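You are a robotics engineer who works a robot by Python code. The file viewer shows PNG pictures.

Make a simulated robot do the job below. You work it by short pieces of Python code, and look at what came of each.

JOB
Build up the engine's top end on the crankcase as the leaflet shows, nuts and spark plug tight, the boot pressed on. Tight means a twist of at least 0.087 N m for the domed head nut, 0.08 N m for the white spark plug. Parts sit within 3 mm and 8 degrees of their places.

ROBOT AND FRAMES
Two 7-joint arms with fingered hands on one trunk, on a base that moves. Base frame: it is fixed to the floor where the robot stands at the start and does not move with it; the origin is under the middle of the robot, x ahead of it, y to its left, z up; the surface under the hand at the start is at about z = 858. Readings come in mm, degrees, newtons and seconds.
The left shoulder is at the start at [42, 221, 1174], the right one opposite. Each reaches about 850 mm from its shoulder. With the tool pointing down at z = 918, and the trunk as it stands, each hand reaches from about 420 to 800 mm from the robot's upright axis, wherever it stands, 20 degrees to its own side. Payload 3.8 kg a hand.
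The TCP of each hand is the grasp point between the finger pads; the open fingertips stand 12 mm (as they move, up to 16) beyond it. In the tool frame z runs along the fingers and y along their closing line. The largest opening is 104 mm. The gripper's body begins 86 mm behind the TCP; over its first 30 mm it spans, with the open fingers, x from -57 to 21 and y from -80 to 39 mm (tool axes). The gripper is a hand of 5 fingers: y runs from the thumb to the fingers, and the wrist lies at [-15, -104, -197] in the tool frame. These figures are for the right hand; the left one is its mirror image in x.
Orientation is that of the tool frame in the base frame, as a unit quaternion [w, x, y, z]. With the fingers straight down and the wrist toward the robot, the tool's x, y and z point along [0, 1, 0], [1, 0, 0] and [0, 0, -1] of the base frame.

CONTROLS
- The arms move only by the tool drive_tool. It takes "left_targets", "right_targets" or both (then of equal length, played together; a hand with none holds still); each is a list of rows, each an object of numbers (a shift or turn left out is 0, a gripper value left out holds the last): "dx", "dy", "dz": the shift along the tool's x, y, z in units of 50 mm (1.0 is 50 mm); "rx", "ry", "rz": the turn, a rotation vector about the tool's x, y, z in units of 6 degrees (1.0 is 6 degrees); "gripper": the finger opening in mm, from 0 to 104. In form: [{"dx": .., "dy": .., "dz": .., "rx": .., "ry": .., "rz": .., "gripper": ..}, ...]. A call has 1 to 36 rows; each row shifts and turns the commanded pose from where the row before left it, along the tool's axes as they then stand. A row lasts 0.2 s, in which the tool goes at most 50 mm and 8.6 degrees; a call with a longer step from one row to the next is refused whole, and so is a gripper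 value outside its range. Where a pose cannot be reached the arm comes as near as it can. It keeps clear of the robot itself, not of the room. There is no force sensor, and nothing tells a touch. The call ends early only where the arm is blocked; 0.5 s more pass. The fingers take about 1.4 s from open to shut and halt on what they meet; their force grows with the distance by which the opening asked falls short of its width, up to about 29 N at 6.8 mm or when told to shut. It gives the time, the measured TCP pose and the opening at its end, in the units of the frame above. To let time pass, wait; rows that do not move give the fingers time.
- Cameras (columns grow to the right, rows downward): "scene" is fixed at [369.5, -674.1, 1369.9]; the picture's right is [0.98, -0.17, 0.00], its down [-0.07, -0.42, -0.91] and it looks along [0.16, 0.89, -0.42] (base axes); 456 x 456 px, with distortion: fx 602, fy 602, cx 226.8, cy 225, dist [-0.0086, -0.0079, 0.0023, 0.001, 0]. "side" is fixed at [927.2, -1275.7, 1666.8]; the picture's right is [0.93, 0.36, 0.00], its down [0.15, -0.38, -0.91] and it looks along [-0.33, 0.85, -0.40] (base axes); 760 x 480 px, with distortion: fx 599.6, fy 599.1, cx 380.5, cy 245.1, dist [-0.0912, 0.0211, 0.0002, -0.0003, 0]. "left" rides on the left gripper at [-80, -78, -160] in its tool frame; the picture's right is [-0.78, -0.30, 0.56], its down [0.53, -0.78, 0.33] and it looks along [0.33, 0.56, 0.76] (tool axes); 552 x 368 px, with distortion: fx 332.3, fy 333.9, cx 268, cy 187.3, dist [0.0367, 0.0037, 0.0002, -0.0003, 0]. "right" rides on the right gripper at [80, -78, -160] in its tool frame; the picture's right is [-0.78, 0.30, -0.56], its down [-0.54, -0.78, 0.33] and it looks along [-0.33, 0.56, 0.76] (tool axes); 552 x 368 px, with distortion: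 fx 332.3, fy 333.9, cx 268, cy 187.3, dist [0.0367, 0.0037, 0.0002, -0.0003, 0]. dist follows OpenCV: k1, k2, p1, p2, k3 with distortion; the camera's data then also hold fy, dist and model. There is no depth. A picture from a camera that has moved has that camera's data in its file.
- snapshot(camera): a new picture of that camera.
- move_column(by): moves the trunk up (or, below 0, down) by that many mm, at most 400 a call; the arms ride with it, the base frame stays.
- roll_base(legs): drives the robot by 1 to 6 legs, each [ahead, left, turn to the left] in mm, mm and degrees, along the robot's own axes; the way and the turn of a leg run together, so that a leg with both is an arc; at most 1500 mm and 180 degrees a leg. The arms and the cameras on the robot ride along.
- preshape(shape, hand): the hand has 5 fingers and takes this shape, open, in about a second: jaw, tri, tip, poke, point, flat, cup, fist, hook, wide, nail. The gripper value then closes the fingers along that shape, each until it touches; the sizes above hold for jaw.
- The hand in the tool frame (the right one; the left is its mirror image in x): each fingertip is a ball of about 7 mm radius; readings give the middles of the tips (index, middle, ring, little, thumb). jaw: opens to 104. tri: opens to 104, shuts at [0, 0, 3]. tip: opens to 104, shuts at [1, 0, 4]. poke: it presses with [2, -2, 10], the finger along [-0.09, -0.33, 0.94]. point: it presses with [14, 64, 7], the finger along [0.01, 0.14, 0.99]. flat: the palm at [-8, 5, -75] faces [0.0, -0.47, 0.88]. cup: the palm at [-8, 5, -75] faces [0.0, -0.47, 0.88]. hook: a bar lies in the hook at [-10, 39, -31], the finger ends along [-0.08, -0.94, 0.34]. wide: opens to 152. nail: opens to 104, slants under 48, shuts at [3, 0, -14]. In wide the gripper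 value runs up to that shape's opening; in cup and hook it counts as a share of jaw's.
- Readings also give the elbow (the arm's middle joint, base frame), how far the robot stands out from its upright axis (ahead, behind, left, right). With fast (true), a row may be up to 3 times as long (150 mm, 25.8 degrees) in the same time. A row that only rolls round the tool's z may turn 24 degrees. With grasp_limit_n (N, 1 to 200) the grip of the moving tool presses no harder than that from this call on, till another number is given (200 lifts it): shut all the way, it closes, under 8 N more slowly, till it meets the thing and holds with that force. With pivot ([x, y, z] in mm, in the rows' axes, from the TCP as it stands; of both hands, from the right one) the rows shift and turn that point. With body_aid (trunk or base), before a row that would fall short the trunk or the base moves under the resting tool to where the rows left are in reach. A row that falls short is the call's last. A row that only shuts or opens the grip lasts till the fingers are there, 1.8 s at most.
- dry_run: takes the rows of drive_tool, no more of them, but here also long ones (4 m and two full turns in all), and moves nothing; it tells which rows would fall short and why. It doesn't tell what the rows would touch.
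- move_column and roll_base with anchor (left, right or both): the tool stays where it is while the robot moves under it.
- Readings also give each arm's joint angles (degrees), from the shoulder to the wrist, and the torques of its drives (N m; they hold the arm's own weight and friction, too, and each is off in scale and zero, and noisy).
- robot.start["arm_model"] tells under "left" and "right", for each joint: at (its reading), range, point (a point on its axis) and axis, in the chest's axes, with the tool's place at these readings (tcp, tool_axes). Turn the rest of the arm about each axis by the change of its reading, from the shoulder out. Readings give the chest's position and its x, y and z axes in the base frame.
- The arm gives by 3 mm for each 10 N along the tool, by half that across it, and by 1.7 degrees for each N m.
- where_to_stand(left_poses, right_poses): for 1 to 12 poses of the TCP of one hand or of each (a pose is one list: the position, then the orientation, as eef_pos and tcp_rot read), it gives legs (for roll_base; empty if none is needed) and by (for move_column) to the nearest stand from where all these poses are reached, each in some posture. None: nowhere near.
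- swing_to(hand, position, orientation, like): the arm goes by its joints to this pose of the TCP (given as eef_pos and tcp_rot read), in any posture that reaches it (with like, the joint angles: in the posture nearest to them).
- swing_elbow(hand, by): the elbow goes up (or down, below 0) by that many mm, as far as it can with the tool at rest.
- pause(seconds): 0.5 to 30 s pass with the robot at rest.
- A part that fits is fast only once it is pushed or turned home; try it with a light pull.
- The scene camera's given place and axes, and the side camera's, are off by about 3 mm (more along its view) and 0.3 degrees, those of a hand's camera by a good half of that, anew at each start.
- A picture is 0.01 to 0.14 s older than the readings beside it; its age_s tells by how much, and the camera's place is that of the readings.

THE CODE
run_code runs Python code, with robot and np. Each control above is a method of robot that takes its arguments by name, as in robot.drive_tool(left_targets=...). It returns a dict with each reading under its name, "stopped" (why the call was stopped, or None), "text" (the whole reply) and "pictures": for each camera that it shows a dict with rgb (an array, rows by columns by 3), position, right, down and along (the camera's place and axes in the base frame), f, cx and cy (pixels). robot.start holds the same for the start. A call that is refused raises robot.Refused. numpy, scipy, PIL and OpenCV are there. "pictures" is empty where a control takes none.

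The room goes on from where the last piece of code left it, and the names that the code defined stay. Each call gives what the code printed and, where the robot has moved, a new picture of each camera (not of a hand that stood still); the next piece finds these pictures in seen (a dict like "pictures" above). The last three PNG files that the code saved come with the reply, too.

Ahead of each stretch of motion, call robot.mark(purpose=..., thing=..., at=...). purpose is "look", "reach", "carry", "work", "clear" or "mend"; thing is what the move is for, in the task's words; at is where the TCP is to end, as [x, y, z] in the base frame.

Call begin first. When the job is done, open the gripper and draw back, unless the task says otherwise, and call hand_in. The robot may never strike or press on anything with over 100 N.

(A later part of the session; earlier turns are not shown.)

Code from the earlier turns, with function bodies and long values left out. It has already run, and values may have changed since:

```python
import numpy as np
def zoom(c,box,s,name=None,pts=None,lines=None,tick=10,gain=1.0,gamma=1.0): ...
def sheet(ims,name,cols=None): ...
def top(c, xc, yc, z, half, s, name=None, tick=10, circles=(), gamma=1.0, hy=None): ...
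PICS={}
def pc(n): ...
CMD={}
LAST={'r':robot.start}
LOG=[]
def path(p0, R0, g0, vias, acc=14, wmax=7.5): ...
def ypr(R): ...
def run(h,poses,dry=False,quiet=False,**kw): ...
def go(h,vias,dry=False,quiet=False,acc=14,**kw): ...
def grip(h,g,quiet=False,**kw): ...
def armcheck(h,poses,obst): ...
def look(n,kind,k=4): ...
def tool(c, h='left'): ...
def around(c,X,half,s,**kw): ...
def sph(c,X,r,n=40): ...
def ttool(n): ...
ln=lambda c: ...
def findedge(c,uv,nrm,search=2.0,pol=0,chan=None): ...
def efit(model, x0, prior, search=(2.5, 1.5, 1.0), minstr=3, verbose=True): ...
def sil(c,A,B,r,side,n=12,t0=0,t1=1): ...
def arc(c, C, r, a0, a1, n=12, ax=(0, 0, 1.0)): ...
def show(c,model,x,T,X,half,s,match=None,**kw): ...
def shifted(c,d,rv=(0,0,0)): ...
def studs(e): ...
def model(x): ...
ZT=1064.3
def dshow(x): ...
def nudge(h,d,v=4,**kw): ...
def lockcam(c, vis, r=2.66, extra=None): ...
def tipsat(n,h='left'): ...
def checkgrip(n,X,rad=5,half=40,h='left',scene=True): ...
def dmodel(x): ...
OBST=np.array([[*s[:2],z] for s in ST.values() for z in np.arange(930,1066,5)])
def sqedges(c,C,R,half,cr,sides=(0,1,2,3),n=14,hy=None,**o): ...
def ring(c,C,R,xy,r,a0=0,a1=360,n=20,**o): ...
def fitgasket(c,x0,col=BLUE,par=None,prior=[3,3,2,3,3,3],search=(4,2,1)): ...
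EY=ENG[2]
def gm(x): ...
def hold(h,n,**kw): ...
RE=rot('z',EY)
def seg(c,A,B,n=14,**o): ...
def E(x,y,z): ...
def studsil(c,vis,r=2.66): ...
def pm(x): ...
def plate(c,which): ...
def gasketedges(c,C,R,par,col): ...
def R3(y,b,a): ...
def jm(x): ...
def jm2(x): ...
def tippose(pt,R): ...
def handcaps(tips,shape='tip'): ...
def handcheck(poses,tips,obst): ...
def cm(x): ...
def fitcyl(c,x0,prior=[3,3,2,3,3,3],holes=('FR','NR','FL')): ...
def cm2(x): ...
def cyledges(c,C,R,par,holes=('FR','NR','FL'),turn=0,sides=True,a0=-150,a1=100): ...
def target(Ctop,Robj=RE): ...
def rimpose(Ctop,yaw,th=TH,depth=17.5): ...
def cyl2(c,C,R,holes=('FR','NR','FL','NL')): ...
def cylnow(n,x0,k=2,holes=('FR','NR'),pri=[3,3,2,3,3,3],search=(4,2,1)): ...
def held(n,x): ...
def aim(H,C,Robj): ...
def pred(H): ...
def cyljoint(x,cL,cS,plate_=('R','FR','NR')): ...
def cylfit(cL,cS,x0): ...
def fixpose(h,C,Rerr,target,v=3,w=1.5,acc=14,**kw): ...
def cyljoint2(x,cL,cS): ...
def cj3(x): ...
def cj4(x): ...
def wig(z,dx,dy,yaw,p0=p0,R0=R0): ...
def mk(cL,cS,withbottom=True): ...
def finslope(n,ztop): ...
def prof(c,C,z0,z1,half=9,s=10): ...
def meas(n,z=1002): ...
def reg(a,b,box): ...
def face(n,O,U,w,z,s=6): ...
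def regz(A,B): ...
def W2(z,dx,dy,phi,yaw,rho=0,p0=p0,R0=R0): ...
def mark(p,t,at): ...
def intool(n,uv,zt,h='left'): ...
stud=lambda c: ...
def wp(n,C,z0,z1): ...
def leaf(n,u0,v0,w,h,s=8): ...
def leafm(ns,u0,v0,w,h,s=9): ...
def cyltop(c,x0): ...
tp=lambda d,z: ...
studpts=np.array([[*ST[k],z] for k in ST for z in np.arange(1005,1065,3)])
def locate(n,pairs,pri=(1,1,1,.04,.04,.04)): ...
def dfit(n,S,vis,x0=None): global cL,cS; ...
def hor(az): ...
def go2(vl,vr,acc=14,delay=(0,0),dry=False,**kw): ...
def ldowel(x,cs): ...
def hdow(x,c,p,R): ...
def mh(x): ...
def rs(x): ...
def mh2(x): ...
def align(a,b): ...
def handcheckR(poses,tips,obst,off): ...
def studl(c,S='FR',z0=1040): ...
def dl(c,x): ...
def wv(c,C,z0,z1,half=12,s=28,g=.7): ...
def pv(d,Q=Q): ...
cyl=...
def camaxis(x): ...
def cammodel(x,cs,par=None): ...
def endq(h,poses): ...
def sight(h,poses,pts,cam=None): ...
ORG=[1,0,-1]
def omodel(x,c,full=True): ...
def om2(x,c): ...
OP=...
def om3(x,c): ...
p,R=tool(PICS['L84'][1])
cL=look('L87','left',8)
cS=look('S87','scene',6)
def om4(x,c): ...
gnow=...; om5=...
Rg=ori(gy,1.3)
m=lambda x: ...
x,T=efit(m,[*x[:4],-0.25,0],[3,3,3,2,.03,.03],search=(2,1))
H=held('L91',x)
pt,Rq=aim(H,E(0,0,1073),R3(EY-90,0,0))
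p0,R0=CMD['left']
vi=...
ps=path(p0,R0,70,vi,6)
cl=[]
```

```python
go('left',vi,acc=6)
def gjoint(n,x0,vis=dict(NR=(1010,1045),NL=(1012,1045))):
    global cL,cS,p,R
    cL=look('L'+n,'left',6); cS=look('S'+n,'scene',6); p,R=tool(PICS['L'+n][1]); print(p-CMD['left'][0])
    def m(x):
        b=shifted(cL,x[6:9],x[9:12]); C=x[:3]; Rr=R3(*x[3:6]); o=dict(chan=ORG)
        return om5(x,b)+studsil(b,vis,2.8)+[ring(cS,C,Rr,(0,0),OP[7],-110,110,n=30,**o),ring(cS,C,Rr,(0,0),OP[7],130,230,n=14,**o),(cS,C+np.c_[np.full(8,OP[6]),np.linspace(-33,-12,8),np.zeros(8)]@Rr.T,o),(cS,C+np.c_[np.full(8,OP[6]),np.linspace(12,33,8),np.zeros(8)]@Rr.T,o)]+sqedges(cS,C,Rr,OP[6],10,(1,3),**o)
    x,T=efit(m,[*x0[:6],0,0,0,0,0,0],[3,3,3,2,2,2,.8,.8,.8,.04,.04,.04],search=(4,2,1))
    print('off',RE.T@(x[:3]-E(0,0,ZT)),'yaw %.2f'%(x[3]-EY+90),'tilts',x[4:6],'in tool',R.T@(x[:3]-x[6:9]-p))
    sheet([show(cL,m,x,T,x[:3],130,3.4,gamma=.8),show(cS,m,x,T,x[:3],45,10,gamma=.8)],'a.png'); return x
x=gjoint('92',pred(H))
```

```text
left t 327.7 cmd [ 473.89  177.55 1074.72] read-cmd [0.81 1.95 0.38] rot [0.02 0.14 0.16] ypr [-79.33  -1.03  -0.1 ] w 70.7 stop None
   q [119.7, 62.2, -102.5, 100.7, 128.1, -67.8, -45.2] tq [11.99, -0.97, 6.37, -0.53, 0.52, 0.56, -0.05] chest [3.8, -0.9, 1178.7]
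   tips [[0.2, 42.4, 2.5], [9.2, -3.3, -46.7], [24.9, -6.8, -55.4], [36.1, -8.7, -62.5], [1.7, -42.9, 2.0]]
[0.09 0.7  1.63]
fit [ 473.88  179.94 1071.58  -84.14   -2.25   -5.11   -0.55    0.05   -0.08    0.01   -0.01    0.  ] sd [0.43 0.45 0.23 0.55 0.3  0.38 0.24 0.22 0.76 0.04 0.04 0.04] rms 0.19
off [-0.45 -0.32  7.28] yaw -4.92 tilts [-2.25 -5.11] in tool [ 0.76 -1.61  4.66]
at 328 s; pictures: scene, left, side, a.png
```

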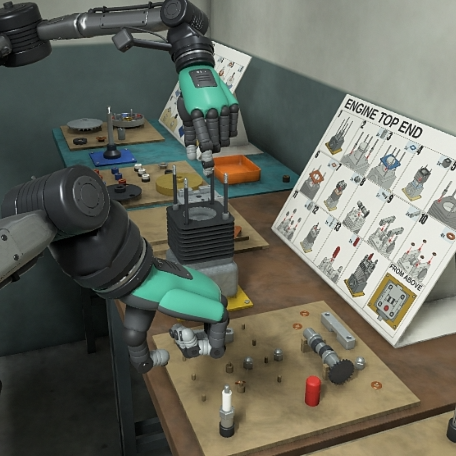

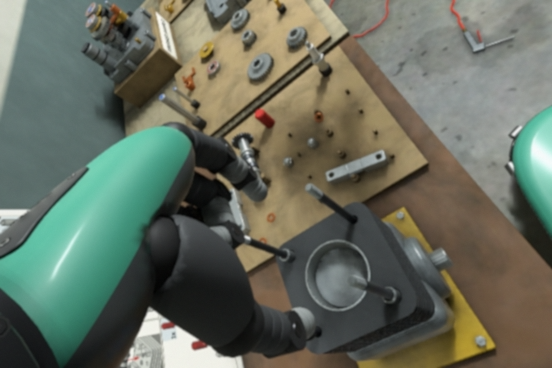

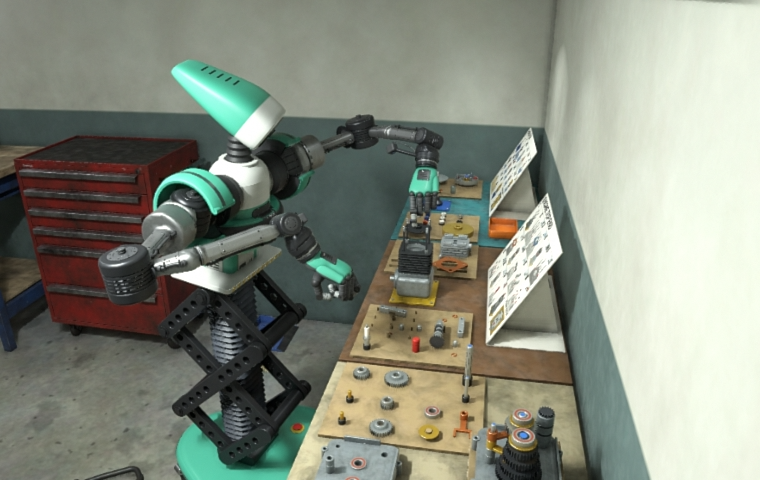

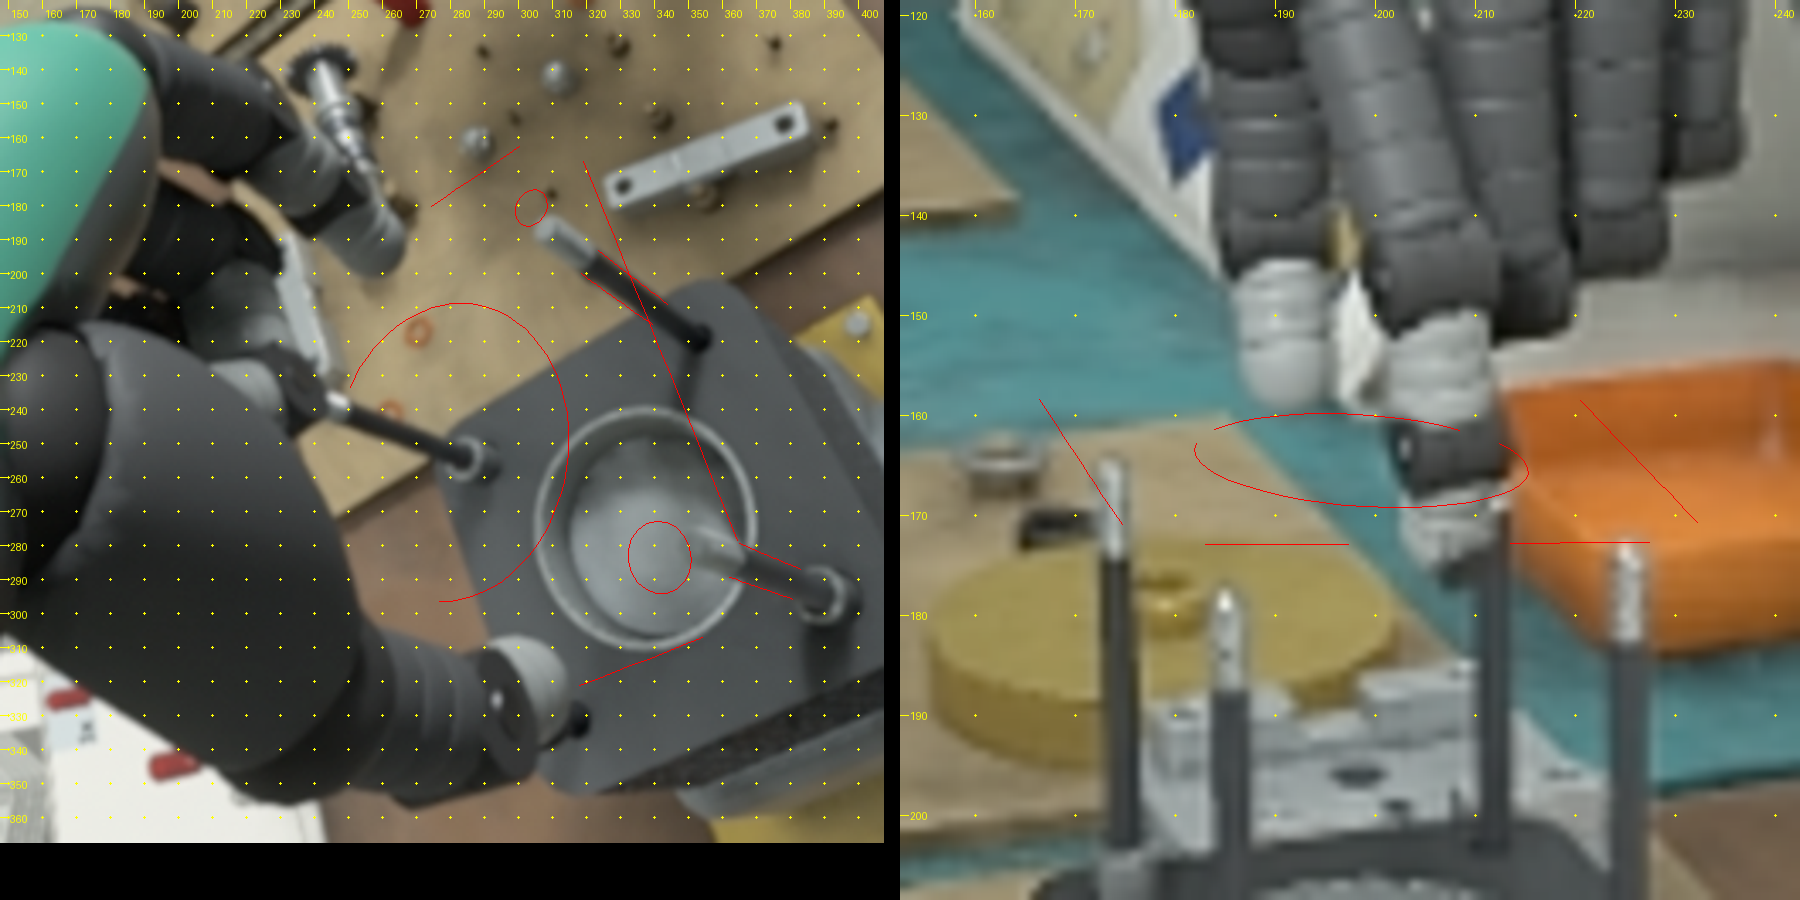

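```python
import inspect
cD=look('D93','side',8); cS=look('S93','scene',6); cL=look('L93','left',4)
from PIL import Image
Image.fromarray(np.clip(cD['rgb'],0,255).astype('uint8')).resize((1520,960),Image.LANCZOS).save('a.png')
Image.fromarray(np.clip(cS['rgb'],0,255).astype('uint8')).resize((1140,1140),Image.LANCZOS).save('b.png')
Image.fromarray(np.clip(cL['rgb'],0,255).astype('uint8')).resize((1104,736),Image.LANCZOS).save('c.png')
print(OP); print(LAST['r']['text'])
```

```text
[537.92 355.64 866.98  10.77   0.08  -0.    43.19  25.15   5.03   3.29]
time_s: 327.7
left_eef_pos: [474.7, 179.5, 1075.1]
left_tcp_rot: [0.009, 0.996, 0.093, 0.0]
left_gripper_width: 70.7
left_shape: nail
left_fingertips: [[0.2, 42.4, 2.5], [9.2, -3.3, -46.7], [24.9, -6.8, -55.4], [36.1, -8.7, -62.5], [1.7, -42.9, 2.0]]
left_joint angles: [119.7, 62.2, -102.5, 100.7, 128.1, -67.8, -45.2]
left_joint torques: [11.99, -0.97, 6.37, -0.53, 0.52, 0.56, -0.05]
left_elbow: [193.6, 464.8, 1230.4]
right_eef_pos: [404.7, -193.0, 994.2]
right_tcp_rot: [-0.001, 0.572, 0.82, -0.001]
right_gripper_width: 19.1
right_shape: nail
right_fingertips: [[3.2, 15.7, -13.7], [-7.8, -4.4, -47.1], [-25.0, -6.9, -55.1], [-36.4, -7.3, -61.7], [3.4, -17.2, -14.6]]
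right_joint angles: [75.8, 80.7, -64.8, 139.7, -112.1, 67.0, -138.1]
right_joint torques: [6.61, 1.44, 5.2, -0.93, -0.33, -0.54, -0.11]
right_elbow: [115.9, -502.3, 1159.1]
left joints allow a turn about the tool's z of: [130.0, -220.0]
trunk travel left (down, up): [-250.0, 206.0]
robot x, y, heading: [-1.4, 1.1, 0.0]
stands out: [539.0, 321.0, 536.0, 573.0]
chest position: [3.8, -0.9, 1178.7]
chest axes: [[0.9935, 0.0, -0.1136], [0.0, 1.0, 0.0], [0.1136, 0.0, 0.9935]]
at 328 s; pictures: a.png, b.png, c.png
```

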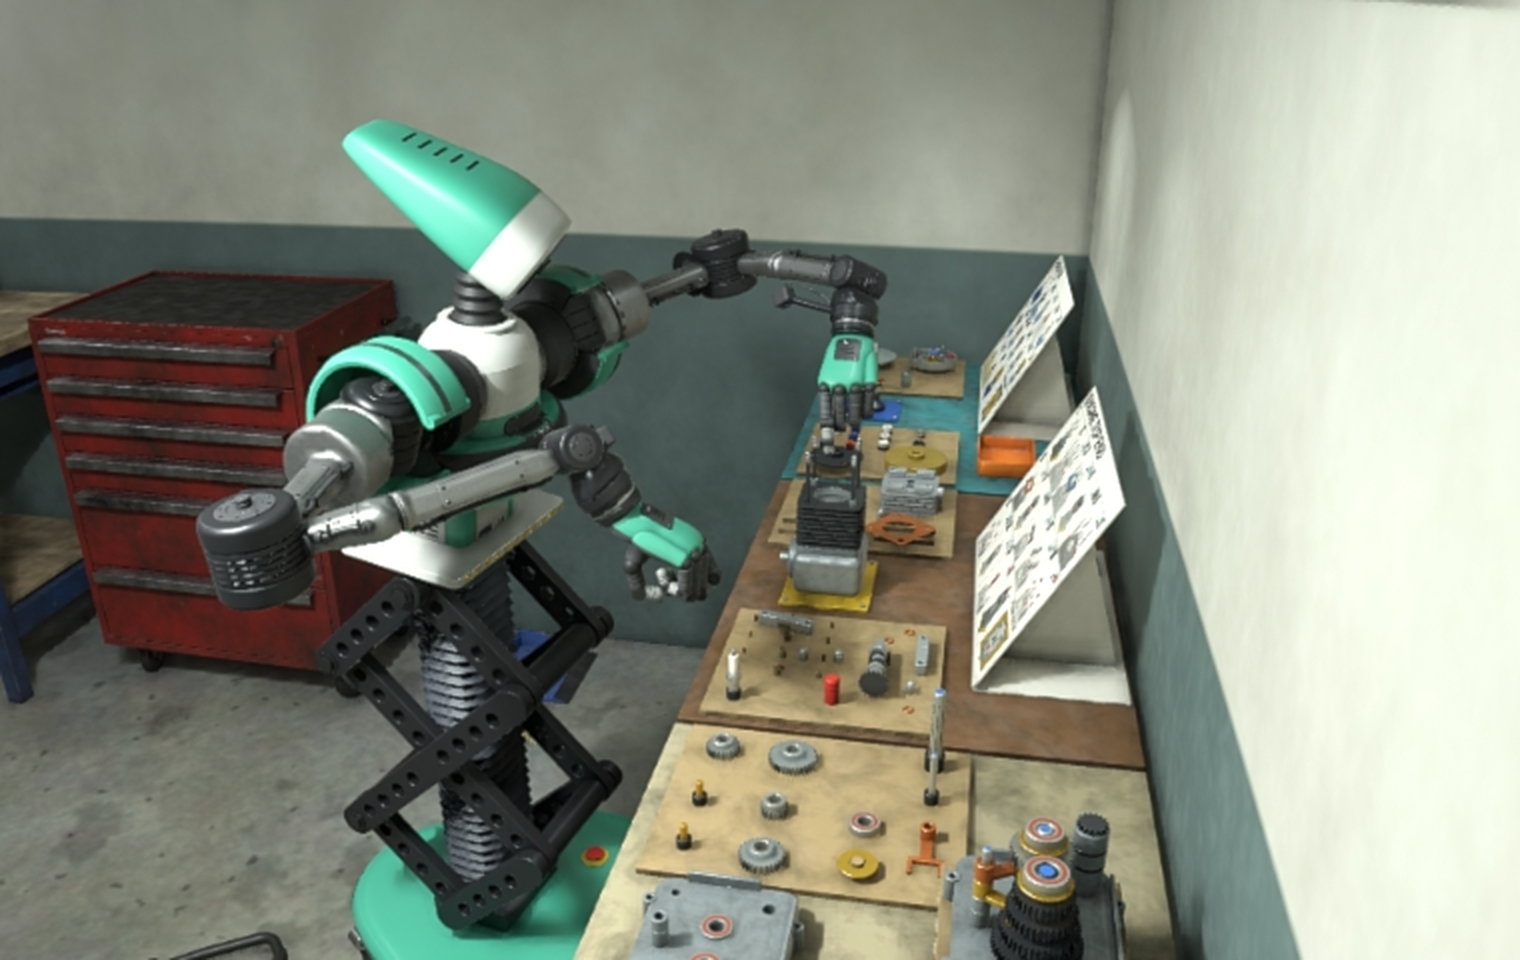

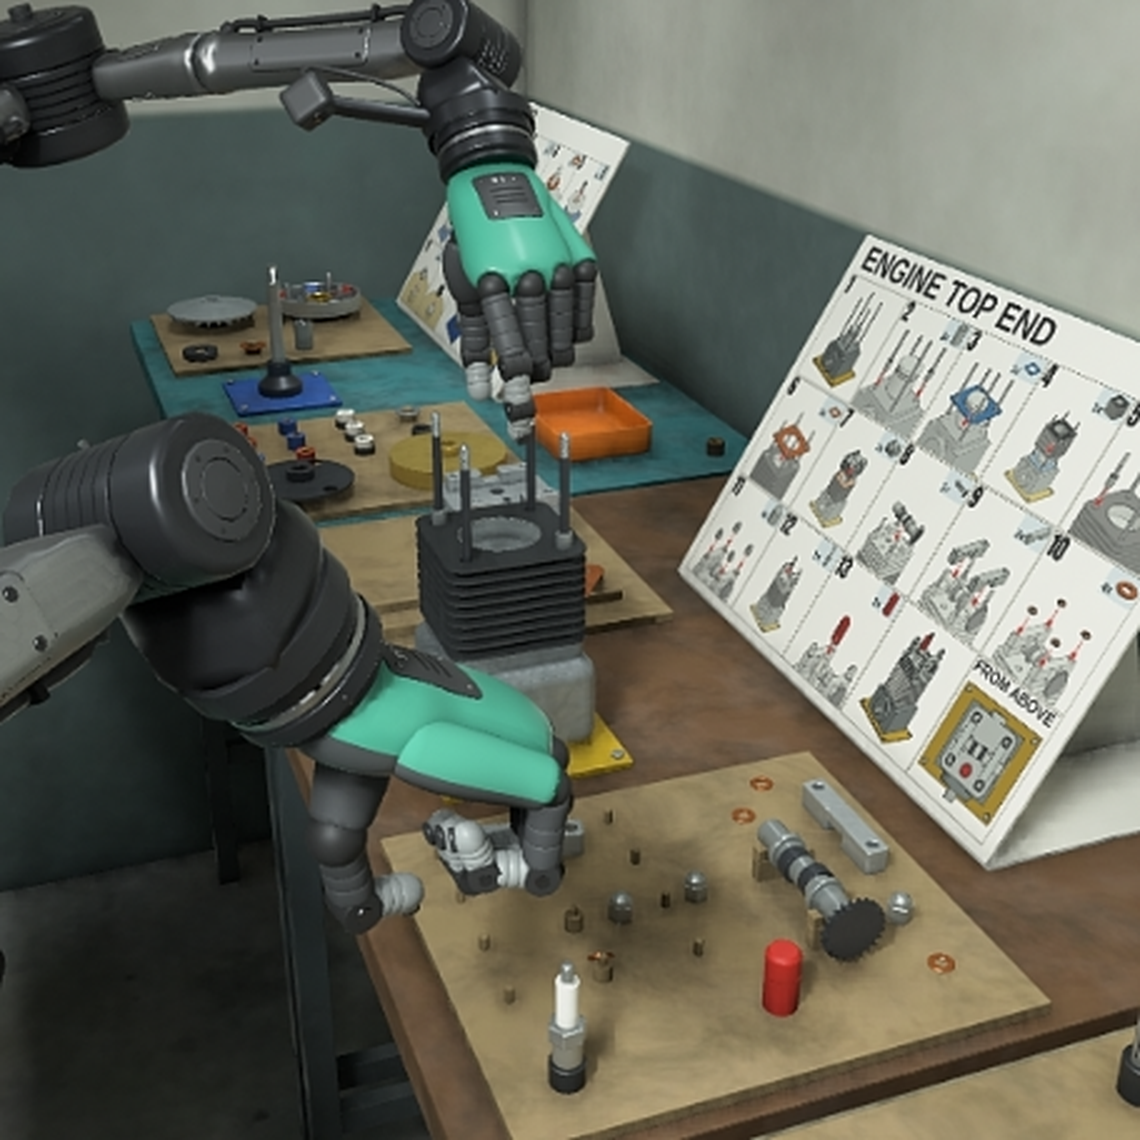

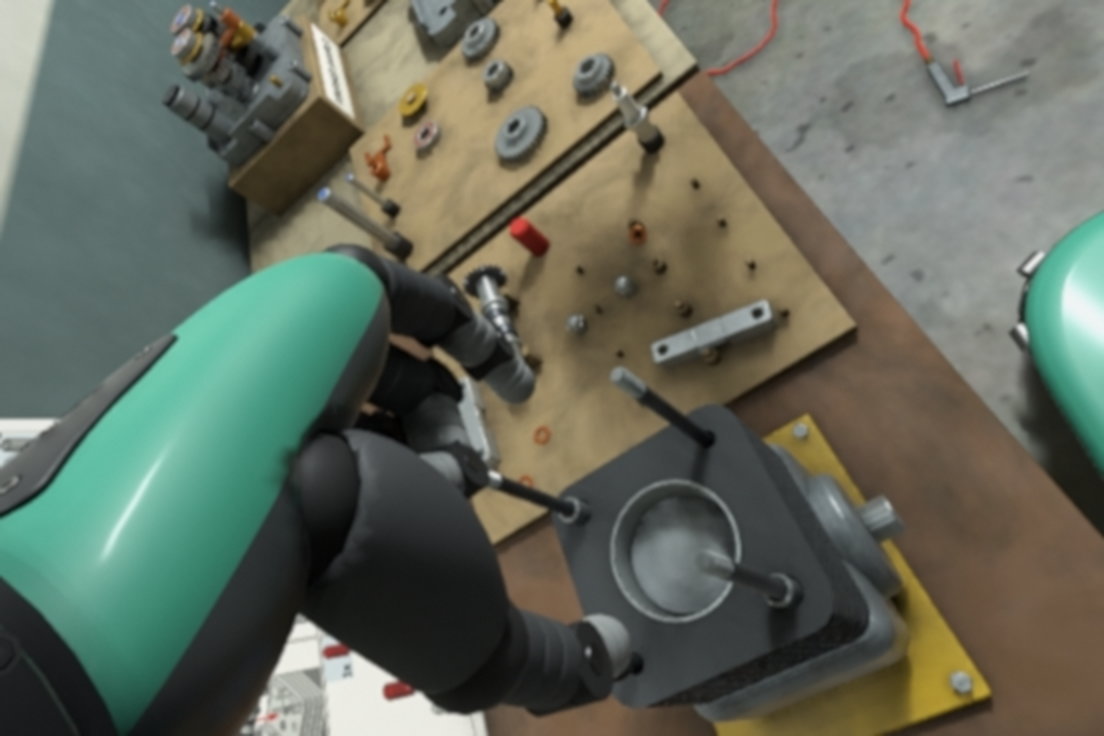

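```python
a=around(cD,np.array([538,356,866.]),32,16)
b=top(cD,538,356,867,80,6)
sheet([a,b],'a.png')
print(list(PICS.keys())[-40:])
print(type(LOG), len(LOG)); print(LOG[-1] if len(LOG) else None)
```

```text
['R73', 'S73', 'L73', 'D73', 'R74', 'S74', 'R75', 'S75', 'R76', 'S76', 'R77', 'S77', 'R78', 'S78', 'D78', 'R79', 'S79', 'R80', 'S80', 'D80', 'L81', 'S81', 'L82', 'L83', 'S83', 'L84', 'L85', 'L86', 'L87', 'S87', 'D87', 'L88', 'L89', 'L90', 'L91', 'L92', 'S92', 'D93', 'S93', 'L93']
<class 'list'> 110
('left', (array([ 473.89,  177.55, 1074.72]), array([[ 0.98,  0.18,  0.  ],
       [ 0.18, -0.98, -0.02],
       [ 0.  ,  0.02, -1.  ]])), 70, {'stopped': None, 'text': "time_s: 327.7\nleft_eef_pos: [474.7, 179.5, 1075.1]\nleft_tcp_rot: [0.009, 0.996, 0.093, 0.0]\nleft_gripper_width: 70.7\nleft_shape: nail\nleft_fingertips: [[0.2, 42.4, 2.5], [9.2, -3.3, -46.7], [24.9, -6.8, -55.4], [36.1, -8.7, -62.5], [1.7, -42.9, 2.0]]\nleft_joint angles: [119.7, 62.2, -102.5, 100.7, 128.1, -67.8, -45.2]\nleft_joint torques: [11.99, -0.97, 6.37, -0.53, 0.52, 0.56, -0.05]\nleft_elbow: [193.6, 464.8, 1230.4]\nright_eef_pos: [404.7, -193.0, 994.2]\nright_tcp_rot: [-0.001, 0.572, 0.82, -0.001]\nright_gripper_width: 19.1\nright_shape: nail\nright_fingertips: [[3.2, 15.7, -13.7], [-7.8, -4.4, -47.1], [-25.0, -6.9, -55.1], [-36.4, -7.3, -61.7], [3.4, -17.2, -14.6]]\nright_joint angles: [75.8, 80.7, -64.8, 139.7, -112.1, 67.0, -138.1]\nright_joint torques: [6.61, 1.44, 5.2, -0.93, -0.33, -0.54, -0.11]\nright_elbow: [115.9, -502.3, 1159.1]\nleft joints allow a turn about the tool's z of: [130.0, -220.0]\ntrunk travel left (down, up): [-250.0, 206.0]\nrobot x, y, heading: [-1.4, 1.1, 0.0]\nstands out: [539.0, 321.0, 536.0, 573.0]\nchest position: [3.8, -0.9, 1178.7]\nchest axes: [[0.9935, 0.0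, -0.1136], [0.0, 1.0, 0.0], [0.1136, 0.0, 0.9935]]", 'time_s': 327.7, 'left_eef_pos': [474.7, 179.5, 1075.1], 'left_tcp_rot': [0.009, 0.996, 0.093, 0.0], 'left_gripper_width': 70.7, 'left_shape': 'nail', 'left_fingertips': [[0.2, 42.4, 2.5], [9.2, -3.3, -46.7], [24.9, -6.8, -55.4], [36.1, -8.7, -62.5], [1.7, -42.9, 2.0]], 'left_joint angles': [119.7, 62.2, -102.5, 100.7, 128.1, -67.8, -45.2], 'left_joint torques': [11.99, -0.97, 6.37, -0.53, 0.52, 0.56, -0.05], 'left_elbow': [193.6, 464.8, 1230.4], 'right_eef_pos': [404.7, -193.0, 994.2], 'right_tcp_rot': [-0.001, 0.572, 0.82, -0.001], 'right_gripper_width': 19.1, 'right_shape': 'nail', 'right_fingertips': [[3.2, 15.7, -13.7], [-7.8, -4.4, -47.1], [-25.0, -6.9, -55.1], [-36.4, -7.3, -61.7], [3.4, -17.2, -14.6]], 'right_joint angles': [75.8, 80.7, -64.8, 139.7, -112.1, 67.0, -138.1], 'right_joint torques': [6.61, 1.44, 5.2, -0.93, -0.33, -0.54, -0.11], 'right_elbow': [115.9, -502.3, 1159.1], "left joints allow a turn about the tool's z of": [130.0, -220.0], 'trunk travel left (down, up)': [-250.0, 206.0], 'robot x, y, heading': [-1.4, 1.1, 0.0], 'stands out': [539.0, 321.0, 536.0, 573.0], 'chest position': [3.8, -0.9, 1178.7], 'chest axes': [[0.9935, 0.0, -0.1136], [0.0, 1.0, 0.0], [0.1136, 0.0, 0.9935]]})
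at 328 s; pictures: none, as the robot has not moved
```

View /workdir/runs/start0/a.png

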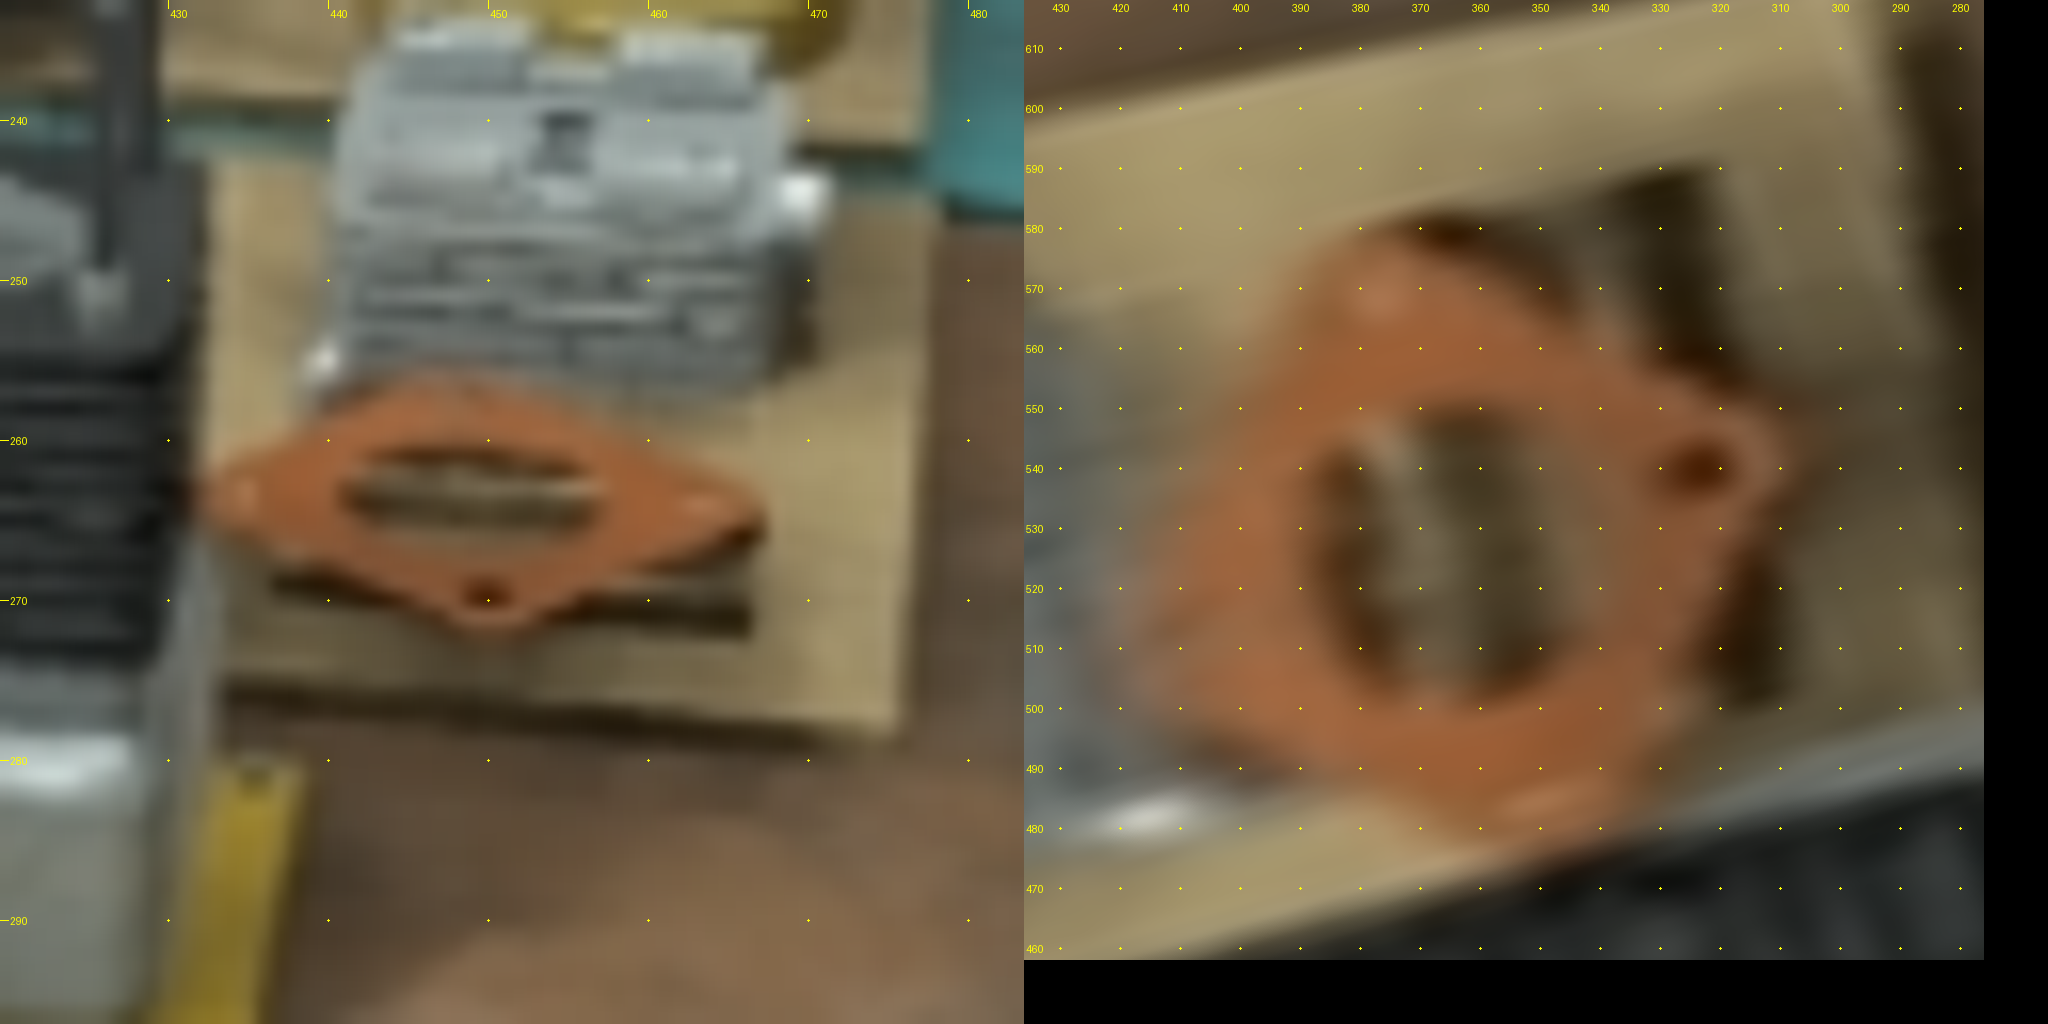

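```python
np.set_printoptions(precision=2,suppress=True,linewidth=200)
for i,(h,(p,R),g,r) in enumerate(LOG):
    if h=='left':
        ft=np.array(r['left_fingertips'])
        print(i,r['time_s'],p.round(1),np.round(ypr(R),1),g,r['left_gripper_width'],r['left_shape'],ft[0],ft[4], ft[1] if r['left_shape'] in('tri','jaw') else '')
```

```text
.9 868.9] [28.2 -0.8  0. ] 104.0 97.9 tip [-1.  57.7  2.1] [ -0.5 -59.    0.2] 
23 54.4 [382.2 309.9 868.9] [28.2 -0.8  0. ] 82 89.6 tip [ 0.1 49.6  4.8] [  0.6 -48.8   4. ] 
24 55.6 [382.2 309.9 880.9] [28.2 -0.8  0. ] 82.0 87.9 tip [ 0.1 49.6  4.8] [  0.6 -48.8   4. ] 
25 59.8 [ 473.7  180.1 1070.4] [10.6 -2.   0. ] 82.0 87.9 tip [-0.2 49.2  5.2] [  0.6 -48.8   4. ] 
26 60.6 [ 472.8  179.9 1067.4] [10.2 -2.2  0.1] 82.0 87.9 tip [-0.2 49.2  5.2] [  0.6 -48.8   4. ] 
27 62.3 [ 473.2  180.1 1047.4] [10.2 -2.2  0.1] 82.0 87.9 tip [-0.2 49.2  5.2] [  0.6 -48.8   4. ] 
28 67.5 [ 473.2  180.1 1047.4] [10.2 -2.2  0.1] 104 95.0 tip [-0.2 58.3  3. ] [  0.  -58.7   2.2] 
29 78.5 [472.3  95.3 945.4] [ 62. -12.   0.] 104.0 95.0 tip [ 0.4 54.2  4.3] [  0.  -58.7   2.2] 
30 82.9 [475.5  97.2 937.4] [ 62. -12.   0.] 104.0 95.0 tip [ 0.4 54.2  4.3] [  0.  -58.7   2.2] 
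31 90.1 [402.1 430.2 962. ] [-4.5  0.   0. ] 104.0 95.0 tip [ 0.4 54.2  4.3] [  0.  -58.7   2.2] 
32 96.0 [402.2 432.4 916.6] [-4.4  0.   0. ] 104.0 97.7 jaw [-4.5 57.   2.6] [  0.  -58.7   2.2] [11.  58.9  2.7]
33 99.5 [402.2 432.4 916.6] [-4.4  0.   0. ] 82 92.9 jaw [-6.6 53.5  5.5] [  0.2 -47.9   3.3] [10.7 52.8  5.2]
34 101.0 [402.2 432.4 931.6] [-4.4  0.   0. ] 82.0 83.6 jaw [-5.6 46.7  3.8] [ -0.1 -46.6   3.1] [11.7 48.1  3.8]
35 104.2 [412.  435.2 938. ] [-92.4   4.    0. ] 104.0 98.3 jaw [-6.1 54.8  3.8] [  0.4 -59.    1.8] [11.3 59.2  4.6]
36 105.7 [412.7 434.6 910.3] [-92.4   4.    0. ] 104.0 98.3 jaw [-6.  56.4  4.4] [  0.4 -59.    1.8] [11.3 59.2  4.6]
37 107.1 [412.7 434.6 910.3] [-92.4   4.    0. ] 80 85.2 jaw [-5.7 48.9  3.6] [ -1.2 -49.8   3.1] [11.2 49.1  2.9]
38 110.6 [412.7 434.6 910.3] [-92.4   4.    0. ] 70 82.6 jaw [-5.7 48.9  3.6] [ -0.3 -49.1   2.4] [11.2 49.1  2.9]
39 112.7 [412.7 434.6 916.3] [-92.4   4.    0. ] 70.0 82.6 jaw [-5.7 48.9  3.6] [  0.4 -49.4   3.6] [10.7 50.   3.7]
40 114.8 [412.7 434.6 926.3] [-92.4   4.    0. ] 70.0 82.5 jaw [-6.6 49.   4.6] [  0.4 -49.4   3.6] [ 9.8 50.4  4.6]
41 120.3 [ 473.   180.4 1123.2] [-79.1   3.    1.3] 70.0 70.7 jaw [-5.3 41.8  4.2] [  0.4 -43.2   3.3] [10.7 41.6  4. ]
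42 122.8 [436.  420.7 990.5] [-36.5  26.    0. ] 70.0 70.7 jaw [-5.3 41.8  4.2] [  0.4 -43.2   3.3] [10.7 41.6  4. ]
43 125.0 [436.  420.7 947.5] [-36.5  26.    0. ] 40 39.7 tri [-7.5 25.9  4.3] [ -0.2 -25.3   2.2] [ 9.  26.7  3.2]
44 126.7 [437.3 418.8 903.2] [-36.8  26.    0. ] 40 37.1 tri [-9.3 26.8  3.4] [  0.3 -27.8   3.1] [ 8.9 26.5  3.1]
45 128.1 [437.3 418.8 903.2] [-36.8  26.    0. ] 5 20.7 tri [-8.7 16.4  2.9] [ -0.1 -15.8   2.7] [ 8.9 16.3  3. ]
46 130.8 [437.3 418.8 912.2] [-36.8  26.    0. ] 5 19.1 tri [-8.9 17.6  4.5] [  0.  -15.1   1.5] [10.2 18.3  3.6]
47 135.8 [437.3 418.8 922.2] [-36.8  26.    0. ] 5 17.4 tri [-8.1 14.9  3.3] [  2.3 -15.1   3.3] [ 9.5 16.9  3.1]
48 139.9 [436.  402.4 931.5] [12.6 22.5 -0.8] 5 17.5 tri [-8.5 14.1  3.6] [ -0.3 -14.8   3.1] [ 8.4 17.9  3. ]
49 145.4 [ 454.8  345.7 1125.2] [13.2 23.9 -1. ] 5 17.0 tri [-8.5 14.1  3.6] [  1.2 -15.1   2.3] [ 8.2 15.7  2.8]
50 151.0 [ 508.2  183.9 1119.2] [13.4 21.9 -1.1] 5 17.1 tri [-8.5 14.1  3.6] [ -1.6 -15.7   2.6] [ 8.2 15.7  2.8]
51 152.4 [ 508.8  188.7 1116. ] [12.8 21.1  0.6] 5 17.1 tri [-8.5 14.1  3.6] [ -1.6 -15.7   2.6] [ 8.2 15.7  2.8]
52 153.3 [ 509.2  187.7 1114.5] [12.2 21.1  0.9] 5 17.1 tri [-8.5 14.1  3.6] [ -1.2 -15.4   2.8] [ 8.2 15.7  2.8]
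53 155.9 [ 509.6  187.6 1104.5] [12.7 21.1  0.9] 5 17.4 tri [-8.5 14.1  3.6] [  0. -15.   3.] [ 8.2 15.7  2.8]
54 158.0 [ 508.6  187.2 1064.5] [12.7 21.1  0.9] 5 17.4 tri [-8.5 14.1  3.6] [  0. -15.   3.] [ 8.2 15.7  2.8]
55 160.7 [ 508.6  187.2 1018.5] [12.7 21.1  0.9] 5 17.5 tri [-8.5 14.1  3.6] [  0. -15.   3.] [ 8.2 15.7  2.8]
56 163.4 [509. 187. 982.] [12.7 21.1  0.9] 5 18.2 tri [-10.   14.    1.4] [ -0.2 -15.6   2.8] [ 9.  15.5  1.6]
57 167.5 [509.3 186.7 985. ] [12.7 21.1  0.9] 5 17.6 tri [-9.9 14.3  3. ] [ -0.2 -15.6   2.8] [ 9.6 15.8  2.2]
58 169.5 [510.6 184.5 984.2] [12.7 21.1  0.9] 5 18.1 tri [-8.2 13.6  1.7] [  2.  -16.3   2.8] [ 9.6 15.8  2.2]
59 172.4 [508.8 185.3 985. ] [12.7 19.6  0.9] 5 18.0 tri [-7.9 15.3  3.7] [  1.2 -15.1   2.7] [ 9.2 16.4  2.8]
60 173.3 [509.6 185.5 981.6] [12.7 20.9  0.9] 5 18.0 tri [-7.9 15.3  3.7] [  1.2 -15.1   2.7] [ 9.2 16.4  2.8]
61 175.2 [509.6 185.5 981.6] [12.7 20.9  0.9] 34 34.8 tri [-8.6 22.8  4.6] [ -0.5 -25.2   2.9] [ 8.7 23.3  4.1]
62 176.9 [ 503.  200. 1097.] [ 8. 15. -0.] 34 34.8 tri [-8.6 22.8  4.6] [ -0.5 -25.2   2.9] [ 8.7 23.3  4.1]
63 181.0 [450.9 368.7 871.3] [-15.   0.   0.] 24 23.2 tip [-1.6 18.9  4.1] [ -0.2 -19.8   1.8] 
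64 181.5 [452.  367.7 870.3] [-15.   0.   0.] 24 23.2 tip [-1.6 18.9  4.1] [ -0.2 -19.8   1.8] 
65 183.1 [452.  367.7 870.3] [-15.   0.   0.] 0 1.8 tip [-1.   9.1  4.5] [  0.3 -10.    2.9] 
66 186.5 [ 437.9  202.7 1080.8] [-15.   0.   0.] 0 1.8 tip [-1.   9.1  4.5] [  0.3 -10.    2.9] 
67 188.0 [ 439.1  203.9 1067.8] [-15.   0.   0.] 0 1.8 tip [-0.9  7.8  4.1] [ -0.3 -11.6   1.9] 
68 189.2 [ 438.9  203.9 1043.8] [-15.   0.   0.] 0 1.8 tip [-0.9  7.8  4.1] [ -0.3 -11.6   1.9] 
69 190.9 [ 438.9  203.9 1043.8] [-15.   0.   0.] 24 21.5 tip [-0.2 19.4  5.1] [  0.4 -20.1   3.1] 
70 192.3 [ 433.4  218.1 1006. ] [-15.   0.  -8.] 24 21.5 tip [-0.2 19.4  5.1] [  0.4 -20.1   3.1] 
71 193.1 [ 428.  215. 1006.] [-15.   0.  -8.] 24 21.5 tip [ 0.4 20.3  5.2] [  0.4 -20.1   3.1] 
72 193.8 [ 432.6  217.6 1007. ] [-15.   0.  -8.] 24 24.0 tip [-0.4 18.   4.1] [  0.4 -20.1   3.1] 
73 197.7 [464.7 -29.1 871.7] [ 30.   0. -16.] 24 23.8 tip [ 0.6 19.   3.8] [  0.4 -20.1   3.1] 
74 198.4 [465.1 -30.5 871.4] [ 30.   0. -16.] 24 23.8 tip [ 0.6 19.   3.8] [  0.4 -20.1   3.1] 
75 200.0 [465.1 -30.5 871.4] [ 30.   0. -16.] 0 0.2 tip [-1.8  4.9  3.6] [ 0.  -8.1  2.8] 
76 201.5 [459. -20. 902.] [30.  0.  0.] 24 22.6 tip [-0.5 19.1  4.2] [ -0.4 -19.9   2.5] 
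77 204.0 [456.7 -14.2 870.7] [-25.   0.   0.] 21 21.2 tip [-1.5 17.9  3.7] [ -0.1 -18.7   2.7] 
78 204.6 [456.  -11.4 870.8] [-25.   0.   0.] 21 21.2 tip [-1.5 17.9  3.7] [ -0.1 -18.7   2.7] 
79 206.0 [456.  -11.4 870.8] [-25.   0.   0.] 0 4.1 tip [-1.4  8.4  4.8] [  0.9 -11.7   2.5] 
80 209.7 [ 511.2  154.6 1080.7] [-15.   0.   0.] 0 0.0 tip [-2.3  2.5  4.3] [ 0.6 -8.1  4.2] 
81 215.4 [537. 354. 930.] [10.8  1.   0. ] 104 97.7 tip [-0.6 57.   2. ] [  0.3 -58.8   1.6] 
92 290.6 [540.6 354.9 870.1] [10.8 -0.8  0. ] 104 97.7 tip [-0.6 57.   2. ] [  0.3 -58.8   1.6] 
94 295.0 [536.6 354.5 867.5] [10.8 -0.8  0. ] 104 97.7 tip [-0.6 57.   2. ] [  0.3 -58.8   1.6] 
95 296.3 [536.6 354.5 867.5] [10.8 -0.8  0. ] 82 88.7 tip [ 0.  47.8  5.1] [  0.  -50.6   2.9] 
96 299.5 [536.6 354.5 880.5] [10.8 -0.8  0. ] 82 87.4 tip [ 0.4 42.7  6.5] [  0.7 -43.4   3.9] 
97 300.9 [575.5 364.2 890.3] [10.9  0.   0. ] 82 85.9 tip [ 0.4 44.1  5.5] [  0.2 -44.7   2.9] 
98 303.7 [575.5 364.2 890.3] [10.9  0.   0. ] 28 29.6 nail [ -1.4  20.8 -13.7] [ -2.7 -23.2 -15.3] 
99 305.3 [577.3 362.  855.7] [10.9 -2.  -0. ] 28 29.5 nail [ -2.   21.3 -14.1] [ -2.4 -22.1 -15.1] 
100 305.8 [576.7 363.5 856.9] [10.9 -2.  -0. ] 28 29.5 nail [ -2.   21.3 -14.1] [ -2.4 -22.1 -15.1] 
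101 307.6 [576.7 363.5 856.9] [10.9 -2.  -0. ] 0 11.8 nail [ -4.3  13.5 -13.6] [ -3.1 -14.2 -15.5] 
102 308.9 [576.7 363.5 870.9] [10.9 -2.  -0. ] 0 11.4 nail [ -3.6  11.9 -14. ] [ -3.1 -15.2 -14.9] 
103 311.8 [ 562.   343.  1078.9] [11.   3.3  1.7] 0 0.2 nail [ -4.5   2.5 -14.1] [ -1.4  -7.4 -16.7] 
104 315.6 [549.3 362.5 872.7] [-53.9  -1.    0. ] 96 93.4 nail [ 0.  54.4  4.5] [  0.8 -55.6   2.6] 
105 316.7 [546.8 361.4 867.7] [-53.9  -1.3   0. ] 96 93.4 nail [-0.2 55.   3.5] [  0.8 -55.6   2.6] 
106 317.4 [546.9 362.7 866.7] [-53.9  -1.3   0. ] 96 93.4 nail [-0.2 55.   3.5] [  0.8 -55.6   2.6] 
107 318.6 [546.9 362.7 866.7] [-53.9  -1.3   0. ] 70 80.6 nail [ 0.  46.1  3.9] [  0.4 -50.2   3. ] 
108 323.2 [546.9 362.7 877.7] [-53.9  -1.3   0. ] 70 80.5 nail [ 0.  46.1  3.9] [  0.4 -50.2   3. ] 
109 327.7 [ 473.9  177.6 1074.7] [-79.5  -1.1   0. ] 70 70.7 nail [ 0.2 42.4  2.5] [  1.7 -42.9   2. ]
at 328 s; pictures: none, as the robot has not moved
```

```python
print([k for k in PICS.keys() if k[0]=='L'])
ims=[]
for n in ['L90','L91','L84','L85']:
    c=pc(n); ims.append(zoom(c,(120,80,420,368),3.2,gamma=.8,tick=50))
sheet(ims[:2],'a.png'); sheet(ims[2:],'b.png')
```

```text
['L0', 'L1', 'L2', 'L3', 'L4', 'L5', 'L6', 'L7', 'L8', 'L9', 'L10', 'L11', 'L12', 'L13', 'L14', 'L15', 'L16', 'L17', 'L18', 'L19', 'L20', 'L21', 'L22', 'L23', 'L24', 'L25', 'L26', 'L27', 'L28', 'L29', 'L30', 'L31', 'L32', 'L33', 'L34', 'L35', 'L36', 'L37', 'L38', 'L39', 'L40', 'L41', 'L42', 'L43', 'L44', 'L45', 'L46', 'L47', 'L48', 'L49', 'L50', 'L51', 'L52', 'L53', 'L54', 'L55', 'L56', 'L57', 'L58', 'L59', 'L60', 'L61', 'L62', 'L63', 'L64', 'L65', 'L66', 'L67', 'L68', 'L69', 'L70', 'L71', 'L72', 'L73', 'L81', 'L82', 'L83', 'L84', 'L85', 'L86', 'L87', 'L88', 'L89', 'L90', 'L91', 'L92', 'L93']
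at 328 s; pictures: a.png, b.png
```

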